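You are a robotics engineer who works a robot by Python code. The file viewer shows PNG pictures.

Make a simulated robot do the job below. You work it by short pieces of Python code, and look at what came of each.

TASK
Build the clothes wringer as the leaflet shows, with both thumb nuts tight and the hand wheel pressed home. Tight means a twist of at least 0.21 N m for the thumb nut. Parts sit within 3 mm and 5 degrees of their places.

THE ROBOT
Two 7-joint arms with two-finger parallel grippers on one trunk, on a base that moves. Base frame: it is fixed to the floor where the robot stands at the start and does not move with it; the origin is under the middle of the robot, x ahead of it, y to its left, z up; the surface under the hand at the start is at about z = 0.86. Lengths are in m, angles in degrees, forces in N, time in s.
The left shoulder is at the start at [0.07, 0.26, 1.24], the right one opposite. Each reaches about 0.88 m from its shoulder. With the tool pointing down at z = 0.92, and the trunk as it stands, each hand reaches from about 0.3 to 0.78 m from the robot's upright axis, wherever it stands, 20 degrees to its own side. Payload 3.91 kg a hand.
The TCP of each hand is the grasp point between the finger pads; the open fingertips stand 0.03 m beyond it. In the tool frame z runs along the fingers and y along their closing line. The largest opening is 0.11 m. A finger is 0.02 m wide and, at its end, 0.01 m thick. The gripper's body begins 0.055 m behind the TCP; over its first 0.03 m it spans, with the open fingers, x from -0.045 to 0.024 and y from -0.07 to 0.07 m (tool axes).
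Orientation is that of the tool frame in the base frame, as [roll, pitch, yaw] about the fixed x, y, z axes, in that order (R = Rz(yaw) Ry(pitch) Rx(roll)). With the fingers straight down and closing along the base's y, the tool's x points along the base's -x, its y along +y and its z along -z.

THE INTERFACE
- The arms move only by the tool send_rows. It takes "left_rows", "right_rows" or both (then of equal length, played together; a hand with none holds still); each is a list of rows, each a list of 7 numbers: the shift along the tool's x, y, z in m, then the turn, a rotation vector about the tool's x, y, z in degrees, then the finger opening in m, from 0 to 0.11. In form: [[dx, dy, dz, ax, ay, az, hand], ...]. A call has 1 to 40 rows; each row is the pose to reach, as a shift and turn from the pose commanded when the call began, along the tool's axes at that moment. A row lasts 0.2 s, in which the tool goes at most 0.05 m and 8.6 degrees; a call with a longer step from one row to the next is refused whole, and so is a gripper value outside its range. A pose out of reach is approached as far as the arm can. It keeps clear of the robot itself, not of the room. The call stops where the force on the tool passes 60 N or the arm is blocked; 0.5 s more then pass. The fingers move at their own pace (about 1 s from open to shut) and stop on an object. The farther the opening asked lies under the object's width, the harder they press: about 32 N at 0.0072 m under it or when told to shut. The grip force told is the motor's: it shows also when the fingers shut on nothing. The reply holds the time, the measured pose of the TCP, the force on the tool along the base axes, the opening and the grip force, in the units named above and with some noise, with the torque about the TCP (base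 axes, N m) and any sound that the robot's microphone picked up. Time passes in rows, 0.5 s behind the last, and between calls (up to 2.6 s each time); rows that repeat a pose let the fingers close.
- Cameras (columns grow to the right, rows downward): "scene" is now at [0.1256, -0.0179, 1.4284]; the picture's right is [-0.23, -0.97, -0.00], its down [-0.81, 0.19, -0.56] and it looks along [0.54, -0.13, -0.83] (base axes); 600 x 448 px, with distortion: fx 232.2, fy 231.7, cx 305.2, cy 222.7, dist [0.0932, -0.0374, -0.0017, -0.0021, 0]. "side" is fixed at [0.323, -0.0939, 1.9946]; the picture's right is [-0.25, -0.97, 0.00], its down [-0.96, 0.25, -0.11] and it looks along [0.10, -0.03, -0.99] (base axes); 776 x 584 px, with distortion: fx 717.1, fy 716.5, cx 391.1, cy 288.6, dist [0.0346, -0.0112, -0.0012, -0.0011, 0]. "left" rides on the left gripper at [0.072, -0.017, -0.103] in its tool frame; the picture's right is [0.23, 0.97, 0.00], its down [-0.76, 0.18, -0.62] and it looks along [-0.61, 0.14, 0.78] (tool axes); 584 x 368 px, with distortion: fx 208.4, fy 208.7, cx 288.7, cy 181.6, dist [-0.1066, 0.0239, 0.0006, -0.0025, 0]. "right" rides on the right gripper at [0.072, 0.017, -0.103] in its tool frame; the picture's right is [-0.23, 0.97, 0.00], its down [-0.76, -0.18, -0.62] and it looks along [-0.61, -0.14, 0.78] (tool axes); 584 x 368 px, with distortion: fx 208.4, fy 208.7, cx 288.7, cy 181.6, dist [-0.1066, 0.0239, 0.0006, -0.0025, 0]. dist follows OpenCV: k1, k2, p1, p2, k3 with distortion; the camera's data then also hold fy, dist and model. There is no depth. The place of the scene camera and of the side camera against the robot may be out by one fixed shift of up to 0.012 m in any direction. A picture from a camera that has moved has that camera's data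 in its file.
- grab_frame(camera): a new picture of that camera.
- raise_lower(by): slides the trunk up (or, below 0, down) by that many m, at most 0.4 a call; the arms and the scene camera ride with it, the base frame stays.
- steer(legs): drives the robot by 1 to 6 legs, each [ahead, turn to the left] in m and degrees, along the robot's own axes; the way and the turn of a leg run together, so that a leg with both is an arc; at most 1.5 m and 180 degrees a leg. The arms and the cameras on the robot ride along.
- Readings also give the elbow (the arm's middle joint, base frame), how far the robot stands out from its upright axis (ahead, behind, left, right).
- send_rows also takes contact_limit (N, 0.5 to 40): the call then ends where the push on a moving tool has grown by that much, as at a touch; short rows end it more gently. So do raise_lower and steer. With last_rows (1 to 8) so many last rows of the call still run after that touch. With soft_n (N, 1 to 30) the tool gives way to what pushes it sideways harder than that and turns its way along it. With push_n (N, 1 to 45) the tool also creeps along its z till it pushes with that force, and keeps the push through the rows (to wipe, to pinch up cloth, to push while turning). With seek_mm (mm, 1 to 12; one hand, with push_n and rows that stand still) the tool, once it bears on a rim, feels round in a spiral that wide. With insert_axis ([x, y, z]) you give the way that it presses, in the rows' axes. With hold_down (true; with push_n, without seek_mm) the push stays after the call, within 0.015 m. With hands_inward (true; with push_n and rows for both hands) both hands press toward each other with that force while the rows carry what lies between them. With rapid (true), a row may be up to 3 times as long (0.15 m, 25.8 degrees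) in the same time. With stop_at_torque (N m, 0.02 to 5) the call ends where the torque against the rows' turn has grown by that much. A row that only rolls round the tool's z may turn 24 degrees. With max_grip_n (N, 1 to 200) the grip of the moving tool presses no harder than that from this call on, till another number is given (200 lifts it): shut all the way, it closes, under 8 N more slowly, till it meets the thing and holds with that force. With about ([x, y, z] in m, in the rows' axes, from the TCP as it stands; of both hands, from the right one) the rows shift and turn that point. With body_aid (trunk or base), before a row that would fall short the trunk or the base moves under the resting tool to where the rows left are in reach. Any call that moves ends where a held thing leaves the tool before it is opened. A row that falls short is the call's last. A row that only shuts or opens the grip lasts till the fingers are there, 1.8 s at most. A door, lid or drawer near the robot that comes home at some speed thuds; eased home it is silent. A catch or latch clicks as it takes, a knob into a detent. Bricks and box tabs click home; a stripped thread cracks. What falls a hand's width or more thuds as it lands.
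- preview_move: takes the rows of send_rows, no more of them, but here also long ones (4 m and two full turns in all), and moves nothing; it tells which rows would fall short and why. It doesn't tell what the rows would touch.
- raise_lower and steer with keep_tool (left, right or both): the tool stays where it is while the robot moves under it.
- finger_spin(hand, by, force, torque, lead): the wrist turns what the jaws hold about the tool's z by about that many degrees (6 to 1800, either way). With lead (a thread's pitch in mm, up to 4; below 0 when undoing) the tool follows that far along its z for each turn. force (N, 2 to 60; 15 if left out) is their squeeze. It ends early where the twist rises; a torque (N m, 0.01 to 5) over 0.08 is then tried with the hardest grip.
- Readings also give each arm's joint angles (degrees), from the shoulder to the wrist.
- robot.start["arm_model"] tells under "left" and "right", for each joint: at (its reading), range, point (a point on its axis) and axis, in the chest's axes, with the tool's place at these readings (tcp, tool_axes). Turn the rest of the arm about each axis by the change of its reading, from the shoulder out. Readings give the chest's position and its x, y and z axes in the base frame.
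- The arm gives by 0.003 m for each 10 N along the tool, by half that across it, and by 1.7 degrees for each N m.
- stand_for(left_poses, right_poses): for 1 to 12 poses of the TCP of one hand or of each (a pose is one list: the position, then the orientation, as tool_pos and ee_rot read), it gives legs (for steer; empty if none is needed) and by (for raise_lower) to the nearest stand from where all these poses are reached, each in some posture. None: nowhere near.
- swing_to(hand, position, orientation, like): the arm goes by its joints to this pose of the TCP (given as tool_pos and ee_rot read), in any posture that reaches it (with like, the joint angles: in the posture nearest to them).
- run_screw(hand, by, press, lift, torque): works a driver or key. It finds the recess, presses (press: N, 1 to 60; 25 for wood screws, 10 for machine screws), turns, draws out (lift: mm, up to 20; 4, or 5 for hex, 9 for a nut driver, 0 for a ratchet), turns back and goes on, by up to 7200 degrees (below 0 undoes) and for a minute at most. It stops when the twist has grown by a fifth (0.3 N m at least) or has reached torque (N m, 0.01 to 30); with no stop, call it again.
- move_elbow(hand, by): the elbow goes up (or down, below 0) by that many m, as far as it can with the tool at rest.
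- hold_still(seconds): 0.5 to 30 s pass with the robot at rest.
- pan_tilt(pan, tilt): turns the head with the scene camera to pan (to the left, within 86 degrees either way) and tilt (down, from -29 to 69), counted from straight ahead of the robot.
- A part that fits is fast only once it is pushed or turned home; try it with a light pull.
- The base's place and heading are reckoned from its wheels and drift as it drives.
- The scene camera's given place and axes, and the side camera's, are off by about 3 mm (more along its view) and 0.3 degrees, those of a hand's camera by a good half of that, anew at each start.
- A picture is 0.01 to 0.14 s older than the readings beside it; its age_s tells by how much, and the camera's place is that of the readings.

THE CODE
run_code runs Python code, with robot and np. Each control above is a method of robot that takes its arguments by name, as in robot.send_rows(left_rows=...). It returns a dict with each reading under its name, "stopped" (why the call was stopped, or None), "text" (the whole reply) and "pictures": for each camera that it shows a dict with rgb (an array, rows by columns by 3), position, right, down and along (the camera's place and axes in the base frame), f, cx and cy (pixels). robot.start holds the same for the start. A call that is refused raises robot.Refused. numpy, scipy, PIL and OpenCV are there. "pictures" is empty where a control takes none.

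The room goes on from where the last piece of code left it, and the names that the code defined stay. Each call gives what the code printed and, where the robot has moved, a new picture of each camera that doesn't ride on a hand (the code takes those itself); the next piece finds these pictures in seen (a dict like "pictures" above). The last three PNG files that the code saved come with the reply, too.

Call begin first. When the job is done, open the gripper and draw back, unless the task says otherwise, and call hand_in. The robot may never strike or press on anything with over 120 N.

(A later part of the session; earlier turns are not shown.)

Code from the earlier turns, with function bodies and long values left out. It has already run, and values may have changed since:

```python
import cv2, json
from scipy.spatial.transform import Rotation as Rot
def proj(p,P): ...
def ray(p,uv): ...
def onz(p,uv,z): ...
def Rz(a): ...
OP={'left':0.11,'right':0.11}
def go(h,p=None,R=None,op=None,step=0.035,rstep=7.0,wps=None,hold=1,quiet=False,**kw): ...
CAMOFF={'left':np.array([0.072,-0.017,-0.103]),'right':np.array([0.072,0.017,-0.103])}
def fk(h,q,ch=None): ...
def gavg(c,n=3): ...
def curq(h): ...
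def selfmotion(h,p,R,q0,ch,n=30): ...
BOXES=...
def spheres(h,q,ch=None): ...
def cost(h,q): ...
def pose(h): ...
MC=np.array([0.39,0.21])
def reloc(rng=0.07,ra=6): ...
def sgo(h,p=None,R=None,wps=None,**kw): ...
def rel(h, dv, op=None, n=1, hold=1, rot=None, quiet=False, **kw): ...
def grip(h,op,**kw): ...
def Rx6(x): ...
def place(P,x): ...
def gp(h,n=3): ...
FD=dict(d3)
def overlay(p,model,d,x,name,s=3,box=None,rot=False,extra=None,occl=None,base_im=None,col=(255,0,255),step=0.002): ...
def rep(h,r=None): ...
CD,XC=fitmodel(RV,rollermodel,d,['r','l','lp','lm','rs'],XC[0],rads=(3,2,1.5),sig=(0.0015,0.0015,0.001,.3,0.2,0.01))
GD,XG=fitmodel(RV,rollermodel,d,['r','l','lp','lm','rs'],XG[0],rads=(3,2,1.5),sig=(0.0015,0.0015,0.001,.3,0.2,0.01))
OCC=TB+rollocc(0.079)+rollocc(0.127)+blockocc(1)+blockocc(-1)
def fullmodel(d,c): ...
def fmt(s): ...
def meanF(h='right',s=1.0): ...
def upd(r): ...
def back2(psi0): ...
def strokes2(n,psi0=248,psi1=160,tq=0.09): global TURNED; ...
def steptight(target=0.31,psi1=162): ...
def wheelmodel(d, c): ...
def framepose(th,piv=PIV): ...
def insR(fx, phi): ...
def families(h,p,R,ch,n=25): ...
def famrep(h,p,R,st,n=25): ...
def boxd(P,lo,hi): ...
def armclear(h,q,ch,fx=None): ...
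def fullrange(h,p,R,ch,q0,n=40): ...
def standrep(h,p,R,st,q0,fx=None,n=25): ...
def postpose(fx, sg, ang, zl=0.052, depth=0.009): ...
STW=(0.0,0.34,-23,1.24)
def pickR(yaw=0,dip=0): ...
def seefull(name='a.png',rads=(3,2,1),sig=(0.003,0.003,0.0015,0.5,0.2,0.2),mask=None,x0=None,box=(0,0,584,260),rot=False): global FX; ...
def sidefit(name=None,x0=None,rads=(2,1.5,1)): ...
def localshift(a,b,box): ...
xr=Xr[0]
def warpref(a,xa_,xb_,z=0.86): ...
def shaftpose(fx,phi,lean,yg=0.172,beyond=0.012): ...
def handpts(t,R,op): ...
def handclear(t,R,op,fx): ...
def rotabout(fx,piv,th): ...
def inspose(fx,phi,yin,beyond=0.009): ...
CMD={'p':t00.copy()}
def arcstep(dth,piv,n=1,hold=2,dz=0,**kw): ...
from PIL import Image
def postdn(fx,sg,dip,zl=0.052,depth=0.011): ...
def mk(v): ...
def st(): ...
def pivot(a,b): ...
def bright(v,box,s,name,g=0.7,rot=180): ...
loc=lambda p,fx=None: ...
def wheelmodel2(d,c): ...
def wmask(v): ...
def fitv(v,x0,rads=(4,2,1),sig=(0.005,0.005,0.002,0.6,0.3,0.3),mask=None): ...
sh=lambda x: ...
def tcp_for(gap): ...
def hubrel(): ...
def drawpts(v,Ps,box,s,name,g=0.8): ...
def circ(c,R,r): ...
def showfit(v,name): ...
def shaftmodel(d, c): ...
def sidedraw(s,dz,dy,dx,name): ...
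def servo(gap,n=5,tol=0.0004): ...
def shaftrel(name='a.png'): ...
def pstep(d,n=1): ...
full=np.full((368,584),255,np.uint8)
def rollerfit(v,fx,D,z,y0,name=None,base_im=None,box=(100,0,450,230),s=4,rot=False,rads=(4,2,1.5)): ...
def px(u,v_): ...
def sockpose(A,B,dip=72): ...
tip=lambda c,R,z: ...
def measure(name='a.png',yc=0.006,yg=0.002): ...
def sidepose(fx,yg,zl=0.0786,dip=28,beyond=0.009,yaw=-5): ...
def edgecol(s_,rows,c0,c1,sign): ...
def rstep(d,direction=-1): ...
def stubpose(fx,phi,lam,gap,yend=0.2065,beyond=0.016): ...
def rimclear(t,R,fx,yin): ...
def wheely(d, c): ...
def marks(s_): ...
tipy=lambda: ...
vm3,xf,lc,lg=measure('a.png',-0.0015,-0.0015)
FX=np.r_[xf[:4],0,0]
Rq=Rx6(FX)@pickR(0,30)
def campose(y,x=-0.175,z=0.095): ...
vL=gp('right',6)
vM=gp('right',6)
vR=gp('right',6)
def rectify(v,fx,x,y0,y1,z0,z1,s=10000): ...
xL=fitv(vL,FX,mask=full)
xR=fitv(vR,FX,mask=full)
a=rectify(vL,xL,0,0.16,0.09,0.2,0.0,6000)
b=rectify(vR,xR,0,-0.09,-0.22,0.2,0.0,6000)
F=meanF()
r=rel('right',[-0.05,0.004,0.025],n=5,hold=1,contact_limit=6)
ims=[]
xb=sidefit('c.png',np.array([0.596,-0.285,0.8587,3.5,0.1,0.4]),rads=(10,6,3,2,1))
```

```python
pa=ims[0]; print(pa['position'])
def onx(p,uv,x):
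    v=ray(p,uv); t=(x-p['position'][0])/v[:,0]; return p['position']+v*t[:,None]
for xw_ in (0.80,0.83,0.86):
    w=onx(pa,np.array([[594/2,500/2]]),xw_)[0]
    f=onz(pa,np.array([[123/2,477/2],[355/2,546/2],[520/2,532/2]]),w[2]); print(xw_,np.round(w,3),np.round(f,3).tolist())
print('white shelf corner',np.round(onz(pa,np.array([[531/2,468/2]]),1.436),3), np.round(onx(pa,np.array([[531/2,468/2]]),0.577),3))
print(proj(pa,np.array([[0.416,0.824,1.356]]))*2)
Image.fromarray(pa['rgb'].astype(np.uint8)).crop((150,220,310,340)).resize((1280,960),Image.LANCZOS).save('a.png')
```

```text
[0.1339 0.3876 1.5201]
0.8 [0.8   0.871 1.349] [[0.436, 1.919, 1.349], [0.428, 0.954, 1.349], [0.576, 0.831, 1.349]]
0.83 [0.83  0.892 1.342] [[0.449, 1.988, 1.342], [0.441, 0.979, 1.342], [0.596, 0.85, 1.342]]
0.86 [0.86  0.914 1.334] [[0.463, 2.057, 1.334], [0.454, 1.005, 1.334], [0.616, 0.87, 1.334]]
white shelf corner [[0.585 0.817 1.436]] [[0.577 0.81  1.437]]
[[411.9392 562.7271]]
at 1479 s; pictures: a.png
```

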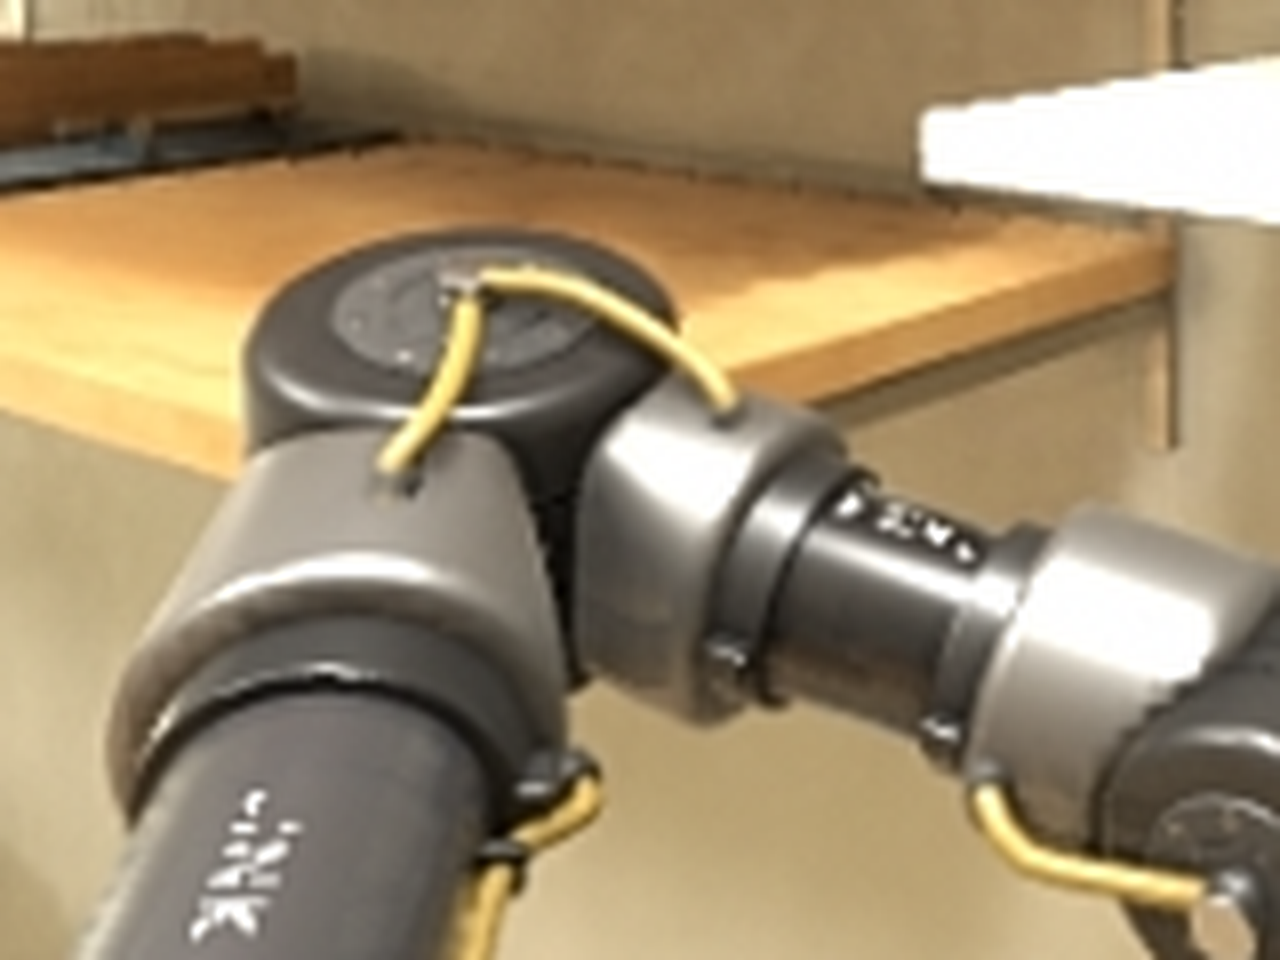

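```python
BOXES['wshelf']=([0.435,0.87,1.32],[0.9,2.0,1.35])
pl,Rl=pose('left'); ql=curq('left')
for dv,dy in (((0,-0.03,0),-5),((0,-0.06,0),-10),((-0.01,-0.12,0),-20),((-0.03,-0.18,0),-30)):
    Rn=Rz(dy)@Rl; sm=np.array(selfmotion('left',pl+dv,Rn,ql,None,10)); b=min(sm,key=lambda q:cost('left',q)); el=np.array([fk('left',q)[2][3] for q in sm])
    near=min(sm,key=lambda q:np.linalg.norm(q-ql))
    def cl(q): 
        S=spheres('left',q); return [round(float(min(boxd(np.array([c]),*BOXES[k])[0]-r_ for c,r_ in S)),3) for k in ('wshelf','shelf')]
    print(dv,'best',np.round(b),np.round(fk('left',b)[2][3],3),cl(b),'near',np.round(fk('left',near)[2][3],3),cl(near),'hand',np.round(pl+dv,3))
print(cl(ql))
```

```text
(0, -0.03, 0) best [ 128.   61. -128.  133.  -76.   10.   -8.] [0.437 0.801 1.355] [-0.005, 0.078] near [0.435 0.796 1.369] [0.001, 0.075] hand [0.499 0.579 1.038]
(0, -0.06, 0) best [ 126.   56. -126.  133.  -73.   10.   -8.] [0.455 0.772 1.366] [0.024, 0.057] near [0.452 0.767 1.38 ] [0.032, 0.055] hand [0.499 0.549 1.038]
(-0.01, -0.12, 0) best [ 122.   46. -123.  133.  -69.   10.   -7.] [0.483 0.711 1.382] [0.087, 0.025] near [0.478 0.705 1.398] [0.097, 0.025] hand [0.489 0.489 1.038]
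(-0.03, -0.18, 0) best [ 120.   35. -120.  133.  -66.   10.   -6.] [0.501 0.645 1.394] [0.154, 0.005] near [0.501 0.645 1.394] [0.154, 0.005] hand [0.469 0.429 1.038]
[-0.025, 0.084]
at 1479 s; pictures: none, as the robot has not moved
```

```python
r=go('left',pl+np.array([0,-0.025,0]),Rz(-4)@Rl,step=0.005); print(cl(curq('left')))
if not r['stopped']:
    r=go('left',pl+np.array([-0.015,-0.095,-0.02]),Rz(-15)@Rl,step=0.01); print(cl(curq('left')))
p=reloc(0.03,3)
```

```text
[l] p=[0.4991 0.5827 1.0373] z=[-0.001  0.007 -1.   ] x=[ 0.996 -0.088 -0.002] F=[-1.6 -0.1  0. ] T=[0.04 0.01 0.  ] op=0.11 gf=0.1 el=[0.43 0.8  1.36] q=[ 131   60 -133  132  -73   10   -8] {'wshelf': -0.004}  
[-0.004, 0.078]
[l] p=[0.4835 0.5131 1.0188] z=[-0.005  0.003 -1.   ] x=[ 0.963 -0.269 -0.005] F=[-0.1 -0.  -0.3] T=[ 0.01  0.02 -0.02] op=0.11 gf=0.0 el=[0.47 0.73 1.36] q=[ 122   50 -126  135  -68    7   -4] {'shelf': 0.037}  
[0.063, 0.037]
Traceback (most recent call last):
  File "code30", line 7, in reloc
    x=fitmat(p,rng,ra); x[:2]-=bias; applyfit(x); print('base now',base()); return p
  File "code29", line 28, in fitmat
    g=np.arange(-rng,rng+1e-6,0.007); bx=max(((sc(np.array([a,b,c]),0.006),a,b,c) for a in g for b in g for c in np.arange(-ra,ra+.1,1.5)))
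                                         ~~~^^^^^^^^^^^^^^^^^^^^^^^^^^^^^^^^^^^^^^^^^^^^^^^^^^^^^^^^^^^^^^^^^^^^^^^^^^^^^^^^^^^^^^^^^^^^^^^
  File "code29", line 28, in <genexpr>
    g=np.arange(-rng,rng+1e-6,0.007); bx=max(((sc(np.array([a,b,c]),0.006),a,b,c) for a in g for b in g for c in np.arange(-ra,ra+.1,1.5)))
                                               ~~^^^^^^^^^^^^^^^^^^^^^^^^^
  File "code29", line 26, in sc
    o=samp(p,f,xf(x,P+N*d),MZ); i=samp(p,f,xf(x,P-N*d),MZ)
               ~~^^^^^^^^^
TypeError: 'numpy.ndarray' object is not callable
at 1483 s; pictures: scene, side
```

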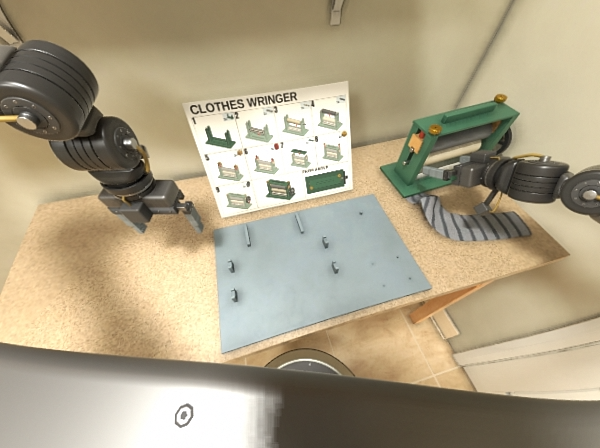

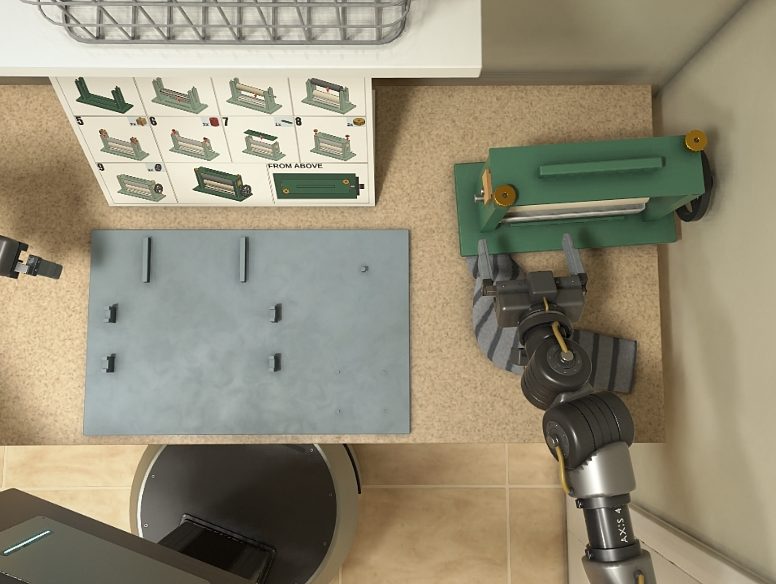

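```python
def xf(x,P): return (P-MC)@Rz(x[2])[:2,:2].T+MC+x[:2]
def measure(name='a.png',yc=0.006,yg=0.002,bx=(60,0,400,230)):
    v=gp('right',5); x_=fitv(v,FX,rads=(6,4,2,1),sig=(0.005,0.005,0.003,0.6,0.5,0.5),mask=full)
    im=overlay(v,fullmodel,FD,x_,None,4,box=bx,occl=OCC,step=0.003)
    lc,im=rollerfit(v,x_,CD,0.0786,yc,None,im,bx); lg,im=rollerfit(v,x_,GD,0.1268,yg,name,im,bx,rot=True)
    return v,x_,lc,lg
def safego(wps,fx,op,mn=0.012,**kw):
    # refuse any path on which the hand comes near the frame
    pa_,Ra=pose('right'); worst=9
    for pb,Rb in wps:
        for u in np.linspace(0,1,8)[1:]:
            Ru=Ra@Rot.from_rotvec(Rot.from_matrix(Ra.T@Rb).as_rotvec()*u).as_matrix()
            worst=min(worst,min(min(v_) for v_ in handclear(pa_+(pb-pa_)*u,Ru,max(op,OP['right']),fx).values()))
        pa_,Ra=pb,Rb
    assert worst>mn,('too near',worst)
    return sgo('right',wps=wps,op=op,**kw)
p=reloc(0.03,3)
FX=np.array([0.5968-0.004,-0.2871+0.001,0.862,3.6,0,0])
t,R=postdn(FX,1,38); pre=t-0.075*R[:,2]
print(pose('right')[0],pre,handclear(pre,R,0.07,FX),handclear(*pose('right'),0.11,FX))
r=safego([(pre,R)],FX,0.07,step=0.012,hold=3)
vm4,xq,lc,lg=measure()
```

```text
mat fit [ 1.9 -6.9] -0.08 n [40, 40, 40, 40] res [1.0, 1.0, 0.7, 0.7]
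base now [  0.0046   0.3504 -20.946 ]
[ 0.4878 -0.2001  0.9908] [ 0.473  -0.1641  0.9786] {'finger': (0.266, 0.063, 0.108), 'tip': (0.278, 0.041, 0.092), 'body': (0.249, 0.087, 0.134), 'body2': (0.256, 0.107, 0.139), 'cam': (0.305, 0.157, 0.076)} {'finger': (0.209, 0.051, 0.119), 'tip': (0.222, 0.027, 0.106), 'body': (0.212, 0.083, 0.137), 'body2': (0.219, 0.106, 0.138), 'cam': (0.268, 0.146, 0.07)}
[r] p=[ 0.4741 -0.1644  0.9772] z=[ 0.788  0.05  -0.614] x=[-0.613 -0.04  -0.789] F=[0.2 0.1 0.2] T=[0.01 0.   0.  ] op=0.0703 gf=0.1 el=[ 0.05 -0.28  1.14] q=[ 59  58 -66 107 -36 -26  89]   
{} n [440] mad 0.19 [[ 0.5937 -0.2858  0.8616  3.9192 -0.3255  0.4694]]
roller in frame [ 0.8  5.9 77.7]
roller in frame [  0.5   1.9 125.8]
at 1484 s; pictures: scene, side, a.png
```

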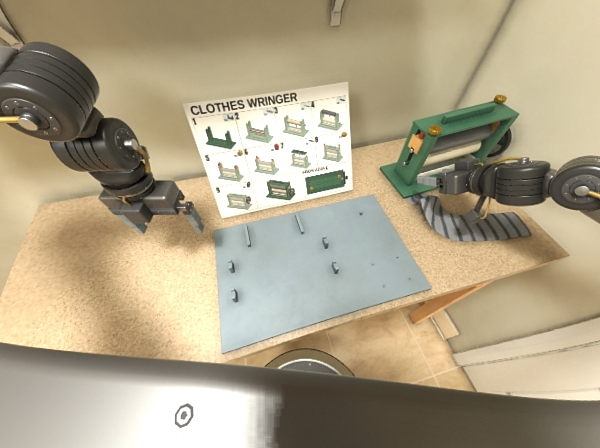

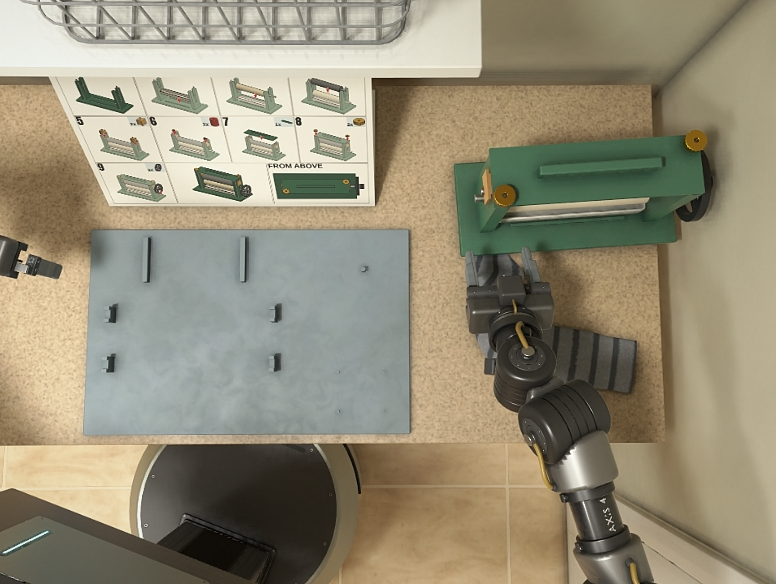

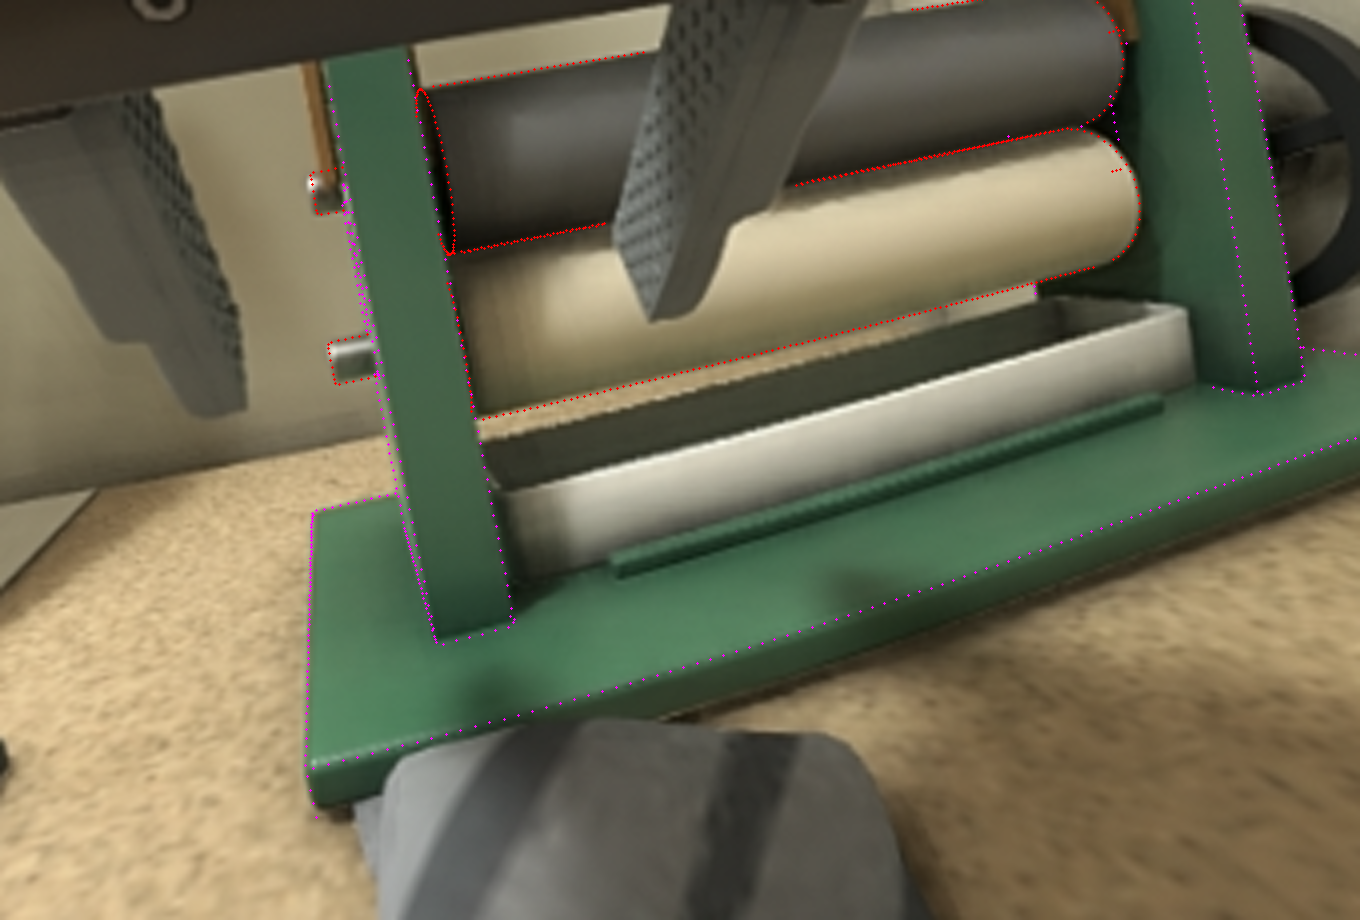

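```python
FX=np.r_[xq[:4],0,0]; FX[1]+=0.002
t,R=postdn(FX,1,38,0.054,0.011)
r=go('right',t-0.03*R[:,2],R,op=0.032,step=0.008,quiet=True,contact_limit=5); assert not r['stopped']
r=go('right',t,R,op=0.032,step=0.005,contact_limit=4,hold=2); assert not r['stopped']
v2=gp('right',4); bright(v2,(180,130,460,340),4,'a.png',0.7,180)
grip('right',0.0); print(np.round(meanF(),1))
```

```text
[r] p=[ 0.5332 -0.1589  0.9355] z=[ 0.783  0.059 -0.62 ] x=[-0.618 -0.048 -0.785] F=[-0.5  1.   0.5] T=[ 0.    0.   -0.03] op=0.0318 gf=0.1 el=[ 0.1  -0.25  1.11] q=[ 58  48 -67  92 -32 -23  81]   
[r] p=[ 0.5333 -0.1593  0.9355] z=[ 0.784  0.057 -0.618] x=[-0.617 -0.046 -0.786] F=[ 0.4 -0.8  0. ] T=[ 0.01  0.03 -0.1 ] op=0.0198 gf=32.2 el=[ 0.1  -0.25  1.11] q=[ 58  48 -67  92 -32 -24  81]   
[ 0.  -1.3  0.3]
at 1490 s; pictures: scene, side, a.png
```

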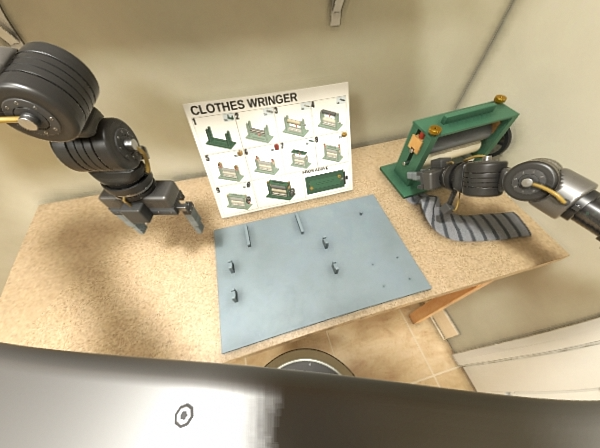

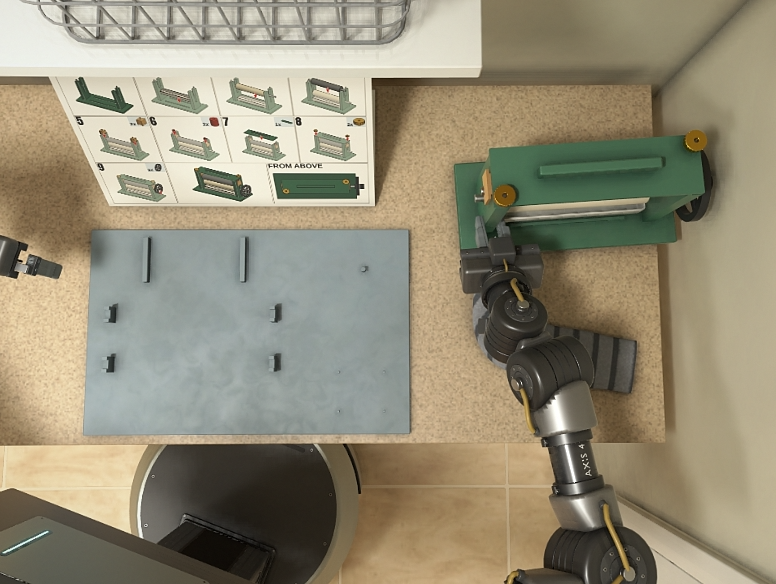

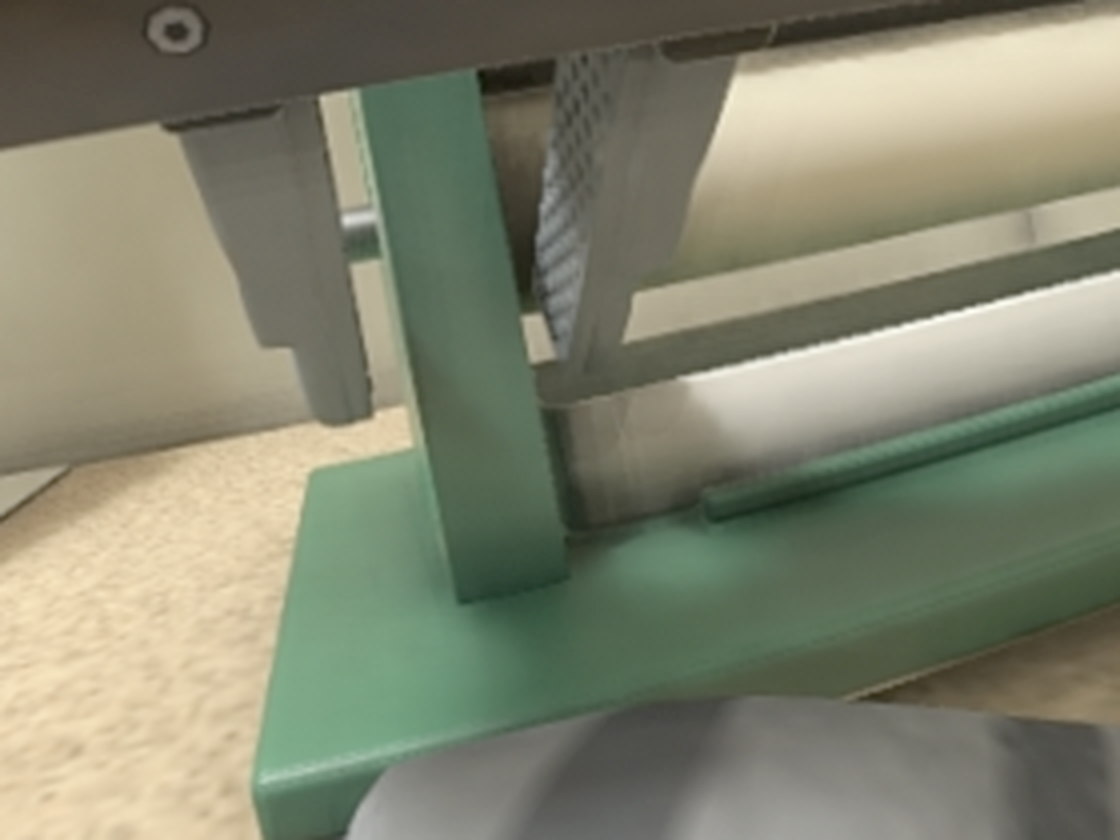

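```python
t00=pose('right')[0].copy(); CMD['p']=t00.copy()
def lstep(dv,dyaw=0,n=1):
    dv=np.array(dv,float); r=rel('right',dv,rot=[0,0,dyaw],n=n,hold=1,quiet=True); CMD['p']=CMD['p']+dv; F=st(); return F,r
for i in range(8):
    F,r=lstep([0.0003,0.005,0],-0.1)
    if r['stopped'] or abs(F[1])>42 or (pose('right')[0]-t00)[1]>0.010: break
xb2=sidefit(None,xb,rads=(10,6,3,2,1)); print(np.round(xb2,4)); print(cl(curq('left')))
```

```text
F [  1.9 -10.    1. ] T [ 0.   -0.01 -0.05] dp [ 0.1  0.1 -0.1] cmd [0.3 5.  0. ] op 0.0198
F [  1.  -18.1   1.8] T [-0.02  0.05 -0.01] dp [ 0.1  0.3 -0.1] cmd [ 0.6 10.   0. ] op 0.0198
F [  0.9 -25.6   0.1] T [ 0.06 -0.03  0.01] dp [ 0.3  0.6 -0.1] cmd [ 0.9 15.   0. ] op 0.0198
F [  1.  -33.    2.9] T [-0.14  0.09  0.01] dp [-0.   0.5 -1.8] cmd [ 1.2 20.   0. ] op 0.0202
F [  2.5 -39.2   3.6] T [-0.09  0.01 -0.2 ] dp [-0.3  3.1 -1.5] cmd [ 1.5 25.   0. ] op 0.02
F [  4.5 -46.6   3.5] T [-0.16 -0.06 -0.3 ] dp [-0.1  3.6 -1.5] cmd [ 1.8 30.   0. ] op 0.0206
[ 0.5969 -0.2854  0.8588  3.3761  0.1053  0.4253]
[0.071, 0.037]
at 1498 s; pictures: scene, side
```

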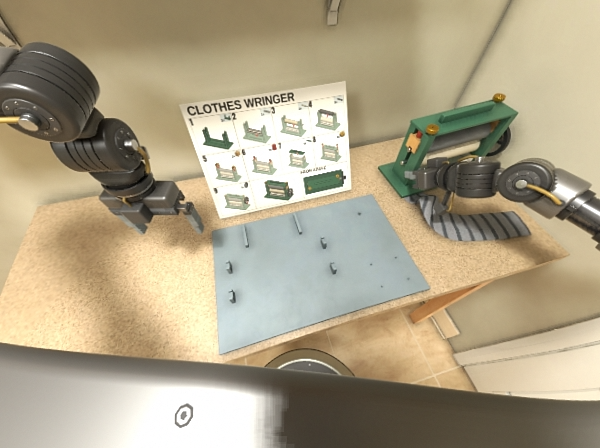

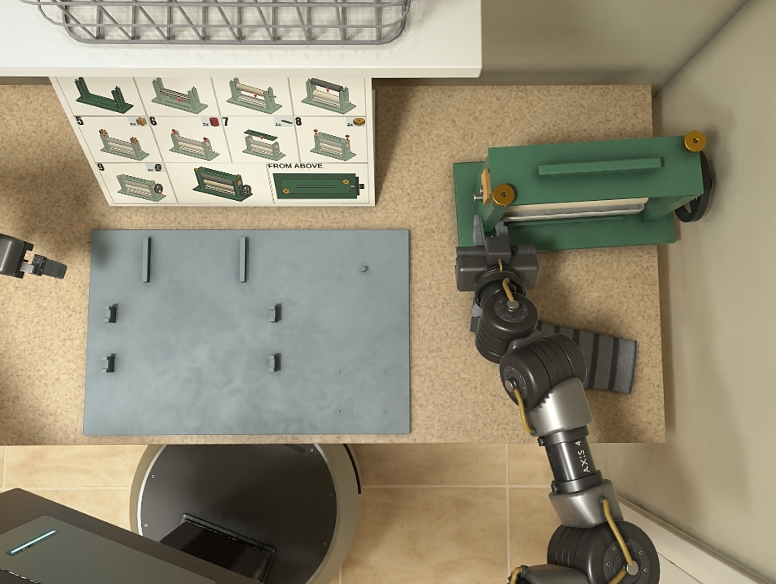

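```python
vg0=gp('right',3)
CY={'yaw':-0.6}
def walk(dirx,xlim,fy=35,nmax=14,fxmax=25,dx=0.003):
    F=meanF('right',0.5)
    for i in range(nmax):
        dp=pose('right')[0]-t00
        if (dp[0]-xlim)*dirx>0: break
        if -F[0]*dirx>fxmax: print('x force limit'); break
        dy=np.clip((fy+F[1])/1700,-0.006,0.006)
        yt=-np.degrees(dp[0]/0.29)-0.3; dyaw=np.clip(yt-CY['yaw'],-1.5,1.5); CY['yaw']+=dyaw
        F,r=lstep([dirx*dx,dy,-F[2]*0.0001*-1],dyaw)
        if r['stopped']: break
    return F
F=walk(+1,0.014)
xb2=sidefit(None,rotabout(xb2,np.array([0.66,-0.43]),2),rads=(10,6,3,2,1)); print(np.round(xb2,4))
vg=gp('right',3); bright(vg,(180,130,460,340),4,'a.png',0.7,180); print(localshift(vg0,vg,(250,55,340,110)))
```

```text
F [ -4.5 -36.7   1.3] T [-0.09 -0.17 -0.3 ] dp [-0.2  3.1 -1.3] cmd [ 4.8 24.   0.3] op 0.02
F [ -9.5 -34.5   2.9] T [-0.02 -0.15 -0.28] dp [-0.2  3.1 -1.3] cmd [ 7.8 23.   0.5] op 0.02
F [-15.8 -36.    3.3] T [-0.03 -0.15 -0.25] dp [-0.   3.2 -1.3] cmd [10.8 23.3  0.7] op 0.02
F [ -9.2 -29.3   1.7] T [-0.05  0.05 -0.6 ] dp [ 7.   7.1 -1.6] cmd [13.8 22.7  1.1] op 0.0202
F [-12.5 -33.9   2.3] T [-0.08 -0.02 -0.17] dp [ 7.2  7.4 -1.6] cmd [16.8 26.1  1.2] op 0.0197
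F [-18.2 -35.4   2.3] T [-0.05 -0.04 -0.21] dp [ 7.4  7.7 -1.5] cmd [19.8 26.7  1.5] op 0.0199
F [-24.7 -34.2   2.9] T [ 0.01  0.   -0.25] dp [ 8.9  6.9 -0.2] cmd [22.8 26.4  1.7] op 0.0199
F [-29.1 -34.2   1.5] T [ 0.02  0.13 -0.23] dp [ 9.6  7.  -1.1] cmd [25.8 26.9  2. ] op 0.02
x force limit
[ 0.6021 -0.2829  0.8588  1.6669 -0.0092  0.0369]
[ 0.02 -0.2 ]
at 1508 s; pictures: scene, side, a.png
```

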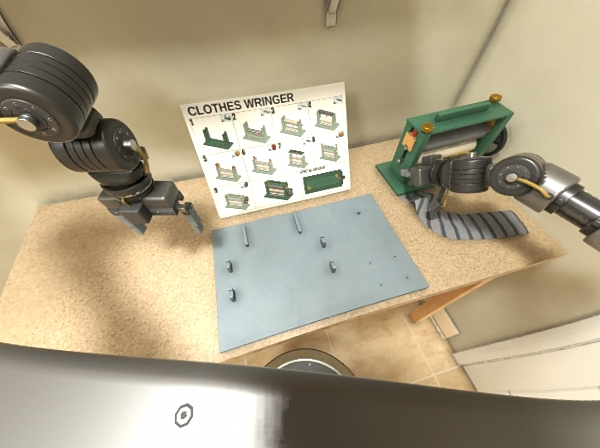

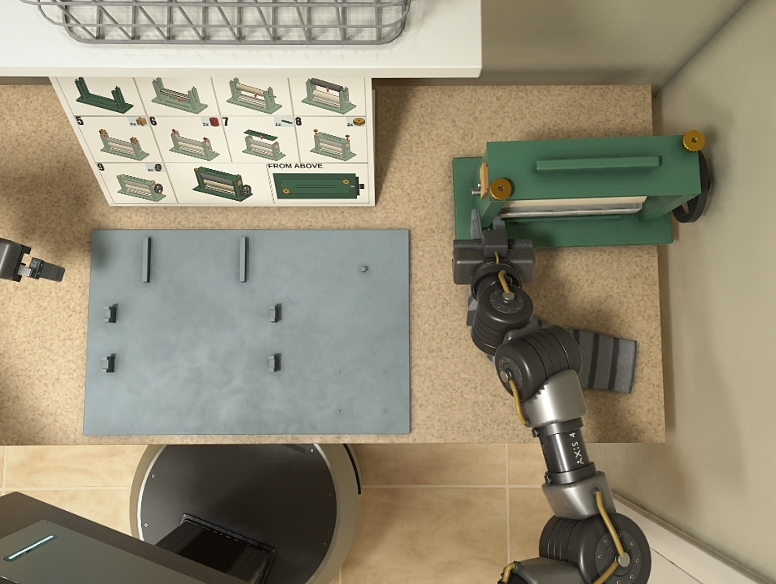

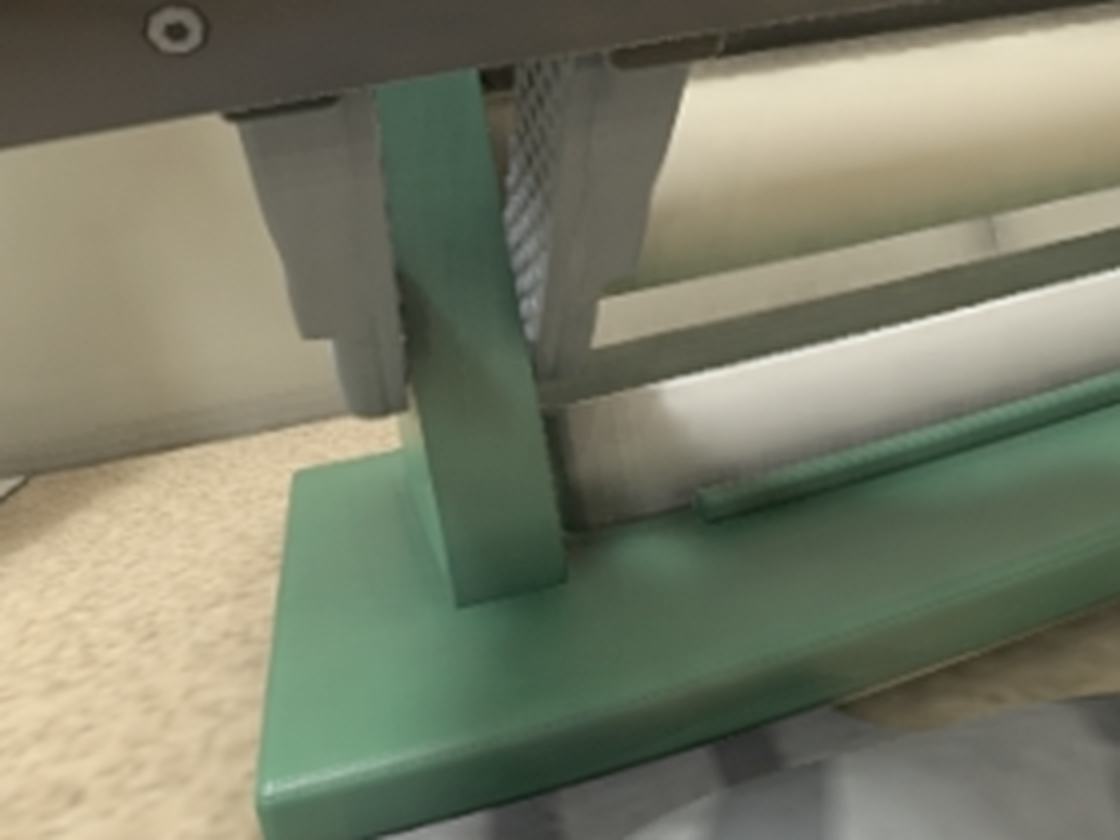

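```python
F,r=lstep([-0.014,0.0,0],0,n=3)
F=walk(-1,-0.004,fy=35,nmax=12,dx=0.004)
xb2=sidefit(None,np.r_[xb2[:2]+[-0.006,0.004],xb2[2],3.8,0.1,0.4],rads=(10,6,3,2,1)); print(np.round(xb2,4))
```

```text
F [  0.4 -35.1  -0.5] T [-0.06  0.19 -0.18] dp [ 9.3  6.9 -1.4] cmd [11.8 26.9  2. ] op 0.0199
F [  7.  -34.9  -0.3] T [-0.1   0.2  -0.12] dp [ 9.1  6.9 -1.5] cmd [ 7.8 27.   2. ] op 0.0199
F [ 13.8 -35.4   0.8] T [-0.08  0.25  0.01] dp [ 7.7  6.5 -0.4] cmd [ 3.8 27.1  2. ] op 0.0199
F [ 20.8 -35.3   0.3] T [-0.05  0.1   0.14] dp [ 6.2  8.5 -1.5] cmd [-0.2 26.8  2. ] op 0.0199
F [ 29.  -36.1  -1.3] T [ 0.   -0.08  0.01] dp [ 5.9  8.4 -1.5] cmd [-4.2 26.7  2.1] op 0.0199
x force limit
[ 0.5991 -0.2815  0.8589  1.9289  0.1072  0.4208]
at 1515 s; pictures: scene, side
```

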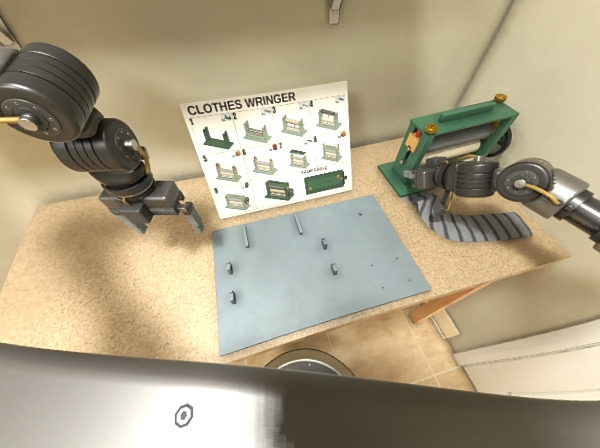

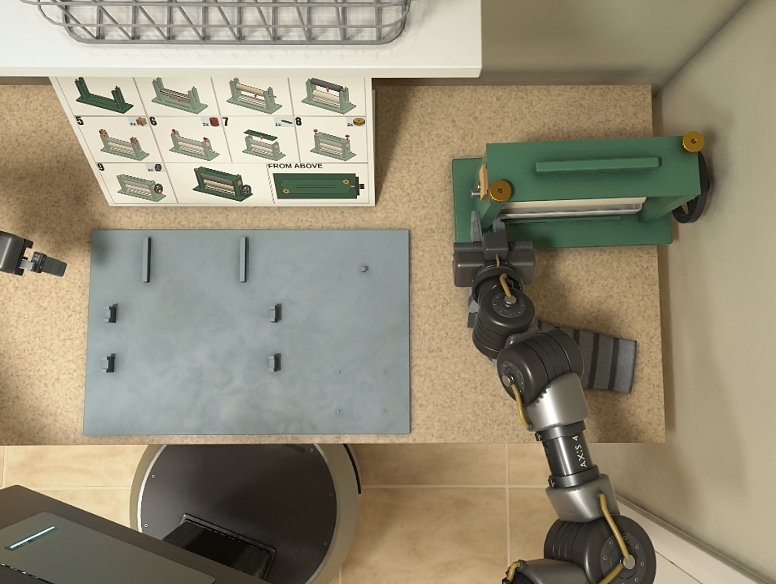

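```python
F,r=lstep([0.0185,0.0,0.002],0,n=4)
dv=np.array([0,0.034,0]); r=rel('right',dv,rot=[0,0,-1.8],n=10,hold=1,contact_limit=20); CMD['p']=CMD['p']+dv; F=st()
xb2=sidefit('b.png',np.r_[xb2[:2]+[0,(pose('right')[0]-t00)[1]-0.008],xb2[2],1.0,0.1,0.4],rads=(10,6,3,2,1)); print(np.round(xb2,4))
vg=gp('right',3); bright(vg,(180,130,460,340),4,'a.png',0.7,180); print(localshift(vg0,vg,(250,55,340,110)))
```

```text
F [ -9.4 -35.5  -3.4] T [ 0.1  -0.22 -0.23] dp [8.9 7.5 0.4] cmd [14.3 26.7  4.1] op 0.0199
[r] p=[ 0.5419 -0.151   0.9346] z=[ 0.781 -0.025 -0.624] x=[-0.624  0.007 -0.782] F=[ -1.8 -13.6  -2.7] T=[0.22 0.03 0.12] op=0.0209 gf=32.5 el=[ 0.11 -0.24  1.1 ] q=[ 59  46 -68  94 -33 -32  86]  STOP:stopped in row 6 (right hand): the force on the tool changed by as much as was asked; the commanded pose now l 
F [ -0.4 -13.1  -3.9] T [0.41 0.01 0.33] dp [ 8.5  8.2 -0.9] cmd [14.3 60.7  4.1] op 0.021
[ 0.5999 -0.2814  0.8589  1.7525  0.1065  0.4185]
[0.44 0.44]
at 1519 s; pictures: scene, side, b.png, a.png
```

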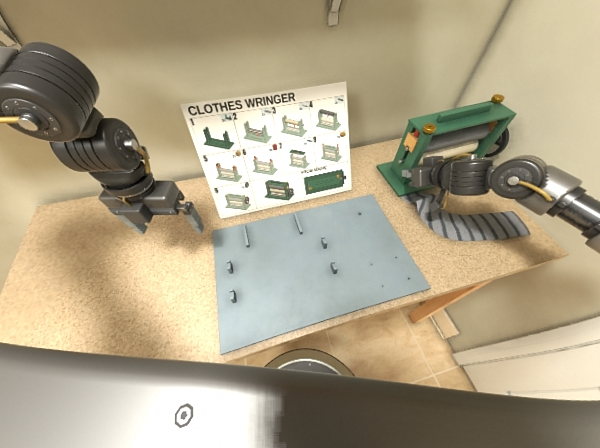

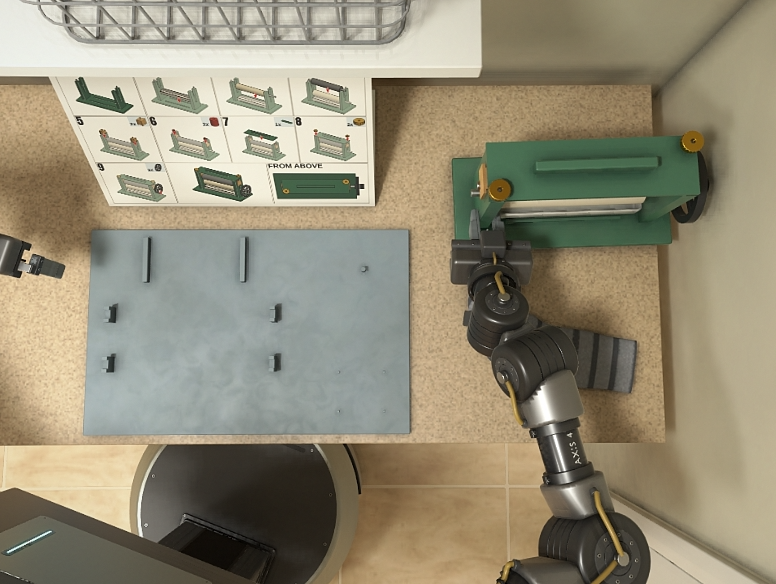

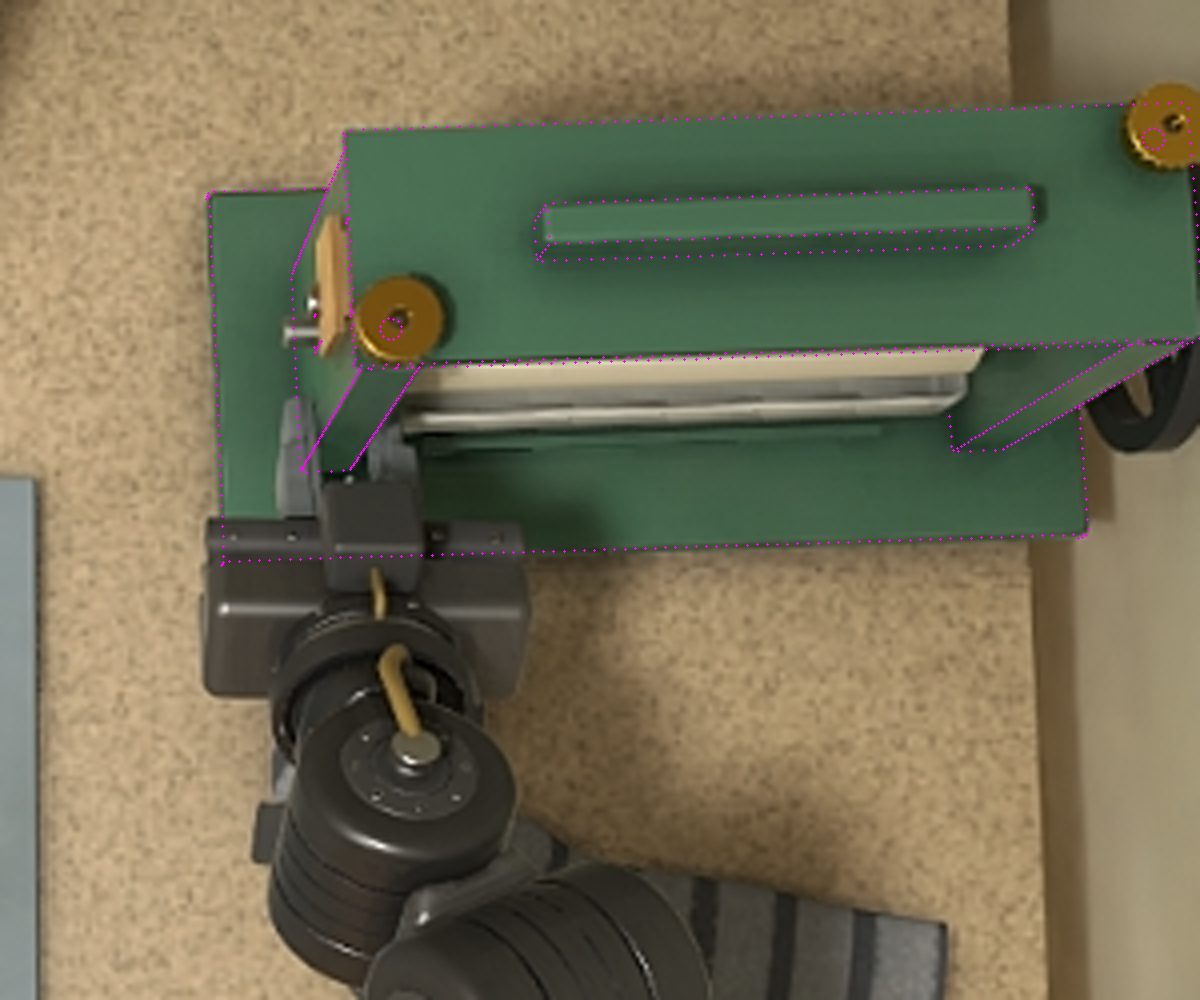

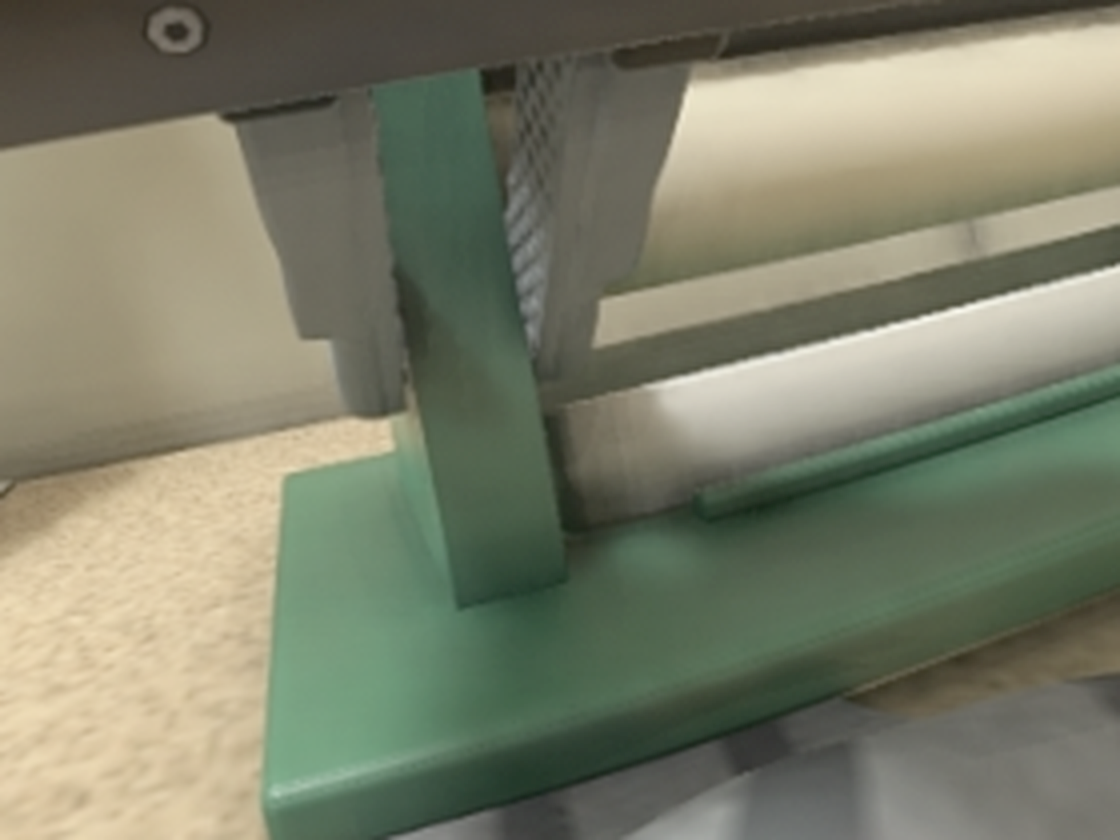

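```python
F=meanF(); rel('right',[F[0]*0.0005,F[1]*0.00055,F[2]*0.0004],n=2,hold=1,quiet=True); print(np.round(meanF(),1))
grip('right',0.034)
R=pose('right')[1]
r=rel('right',-0.055*R[:,2],n=6,hold=1,contact_limit=6,quiet=True)
FX=np.r_[xb2[0]-0.0035,xb2[1]+0.001,0.8617,xb2[3],0,0]
v=gp('right',4); xq=fitv(v,FX,rads=(5,3,2,1),sig=(0.005,0.005,0.003,0.6,0.5,0.5),mask=full); FX=np.r_[xq[:4],0,0]; FX[1]+=0.002
for th in (0,-6,8):
    fx=rotabout(FX,place([-0.075,-0.155,0],FX)[:2],th)
    t,R=postdn(fx,1,8,0.168,0.014); print(th,np.round(t,3),handclear(t,R,0.03,fx)); print('   ',standrep('right',t,R,STW,[21,51,-21,107,-8,-13,56],fx))
```

```text
[-2.  -2.3 -4. ]
[r] p=[ 0.5417 -0.1499  0.9353] z=[ 0.782  0.004 -0.624] x=[-0.624 -0.005 -0.782] F=[ 0.4 -0.2 -0.7] T=[-0.02  0.    0.  ] op=0.0341 gf=0.1 el=[ 0.11 -0.25  1.1 ] q=[ 58  46 -68  92 -33 -29  85]   
{} n [451] mad 0.19 [[ 0.5955 -0.2798  0.862   1.8982 -0.4258  0.325 ]]
0 [ 0.535 -0.151  1.034] {'finger': (0.301, 0.013, 0.161), 'tip': (0.311, 0.0, 0.16), 'body': (0.265, 0.064, 0.158), 'body2': (0.273, 0.094, 0.146), 'cam': (0.325, 0.094, 0.071)}
    q [ 35  41 -37 102 -12 -24  55] m 41 el [ 0.05 -0.22  1.01] best {'wall': 0.196, 'table': 0.126, 'shelf': 0.353, 'frame': 0.074} worst {'wall': 0.135, 'table': 0.008, 'shelf': 0.353, 'frame': 0.074} j7 [ 6. 92.]
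-6 [ 0.505 -0.151  1.034] {'finger': (0.294, 0.013, 0.161), 'tip': (0.311, 0.0, 0.16), 'body': (0.256, 0.064, 0.158), 'body2': (0.26, 0.094, 0.146), 'cam': (0.308, 0.094, 0.071)}
    q [ 31  44 -30 105 -19 -17  56] m 39 el [ 0.02 -0.22  1.01] best {'wall': 0.19, 'table': 0.137, 'shelf': 0.367, 'frame': 0.074} worst {'wall': 0.125, 'table': 0.013, 'shelf': 0.367, 'frame': 0.074} j7 [27. 87.]
8 [ 0.575 -0.155  1.034] {'finger': (0.298, 0.013, 0.161), 'tip': (0.304, 0.0, 0.16), 'body': (0.269, 0.064, 0.158), 'body2': (0.282, 0.094, 0.146), 'cam': (0.334, 0.094, 0.071)}
    q [ 41  36 -44  97  -2 -31  52] m 47 el [ 0.09 -0.2   1.01] best {'wall': 0.209, 'table': 0.115, 'shelf': 0.338, 'frame': 0.074} worst {'wall': 0.153, 'table': 0.006, 'shelf': 0.338, 'frame': 0.074} j7 [-11. 100.]
at 1527 s; pictures: scene, side
```

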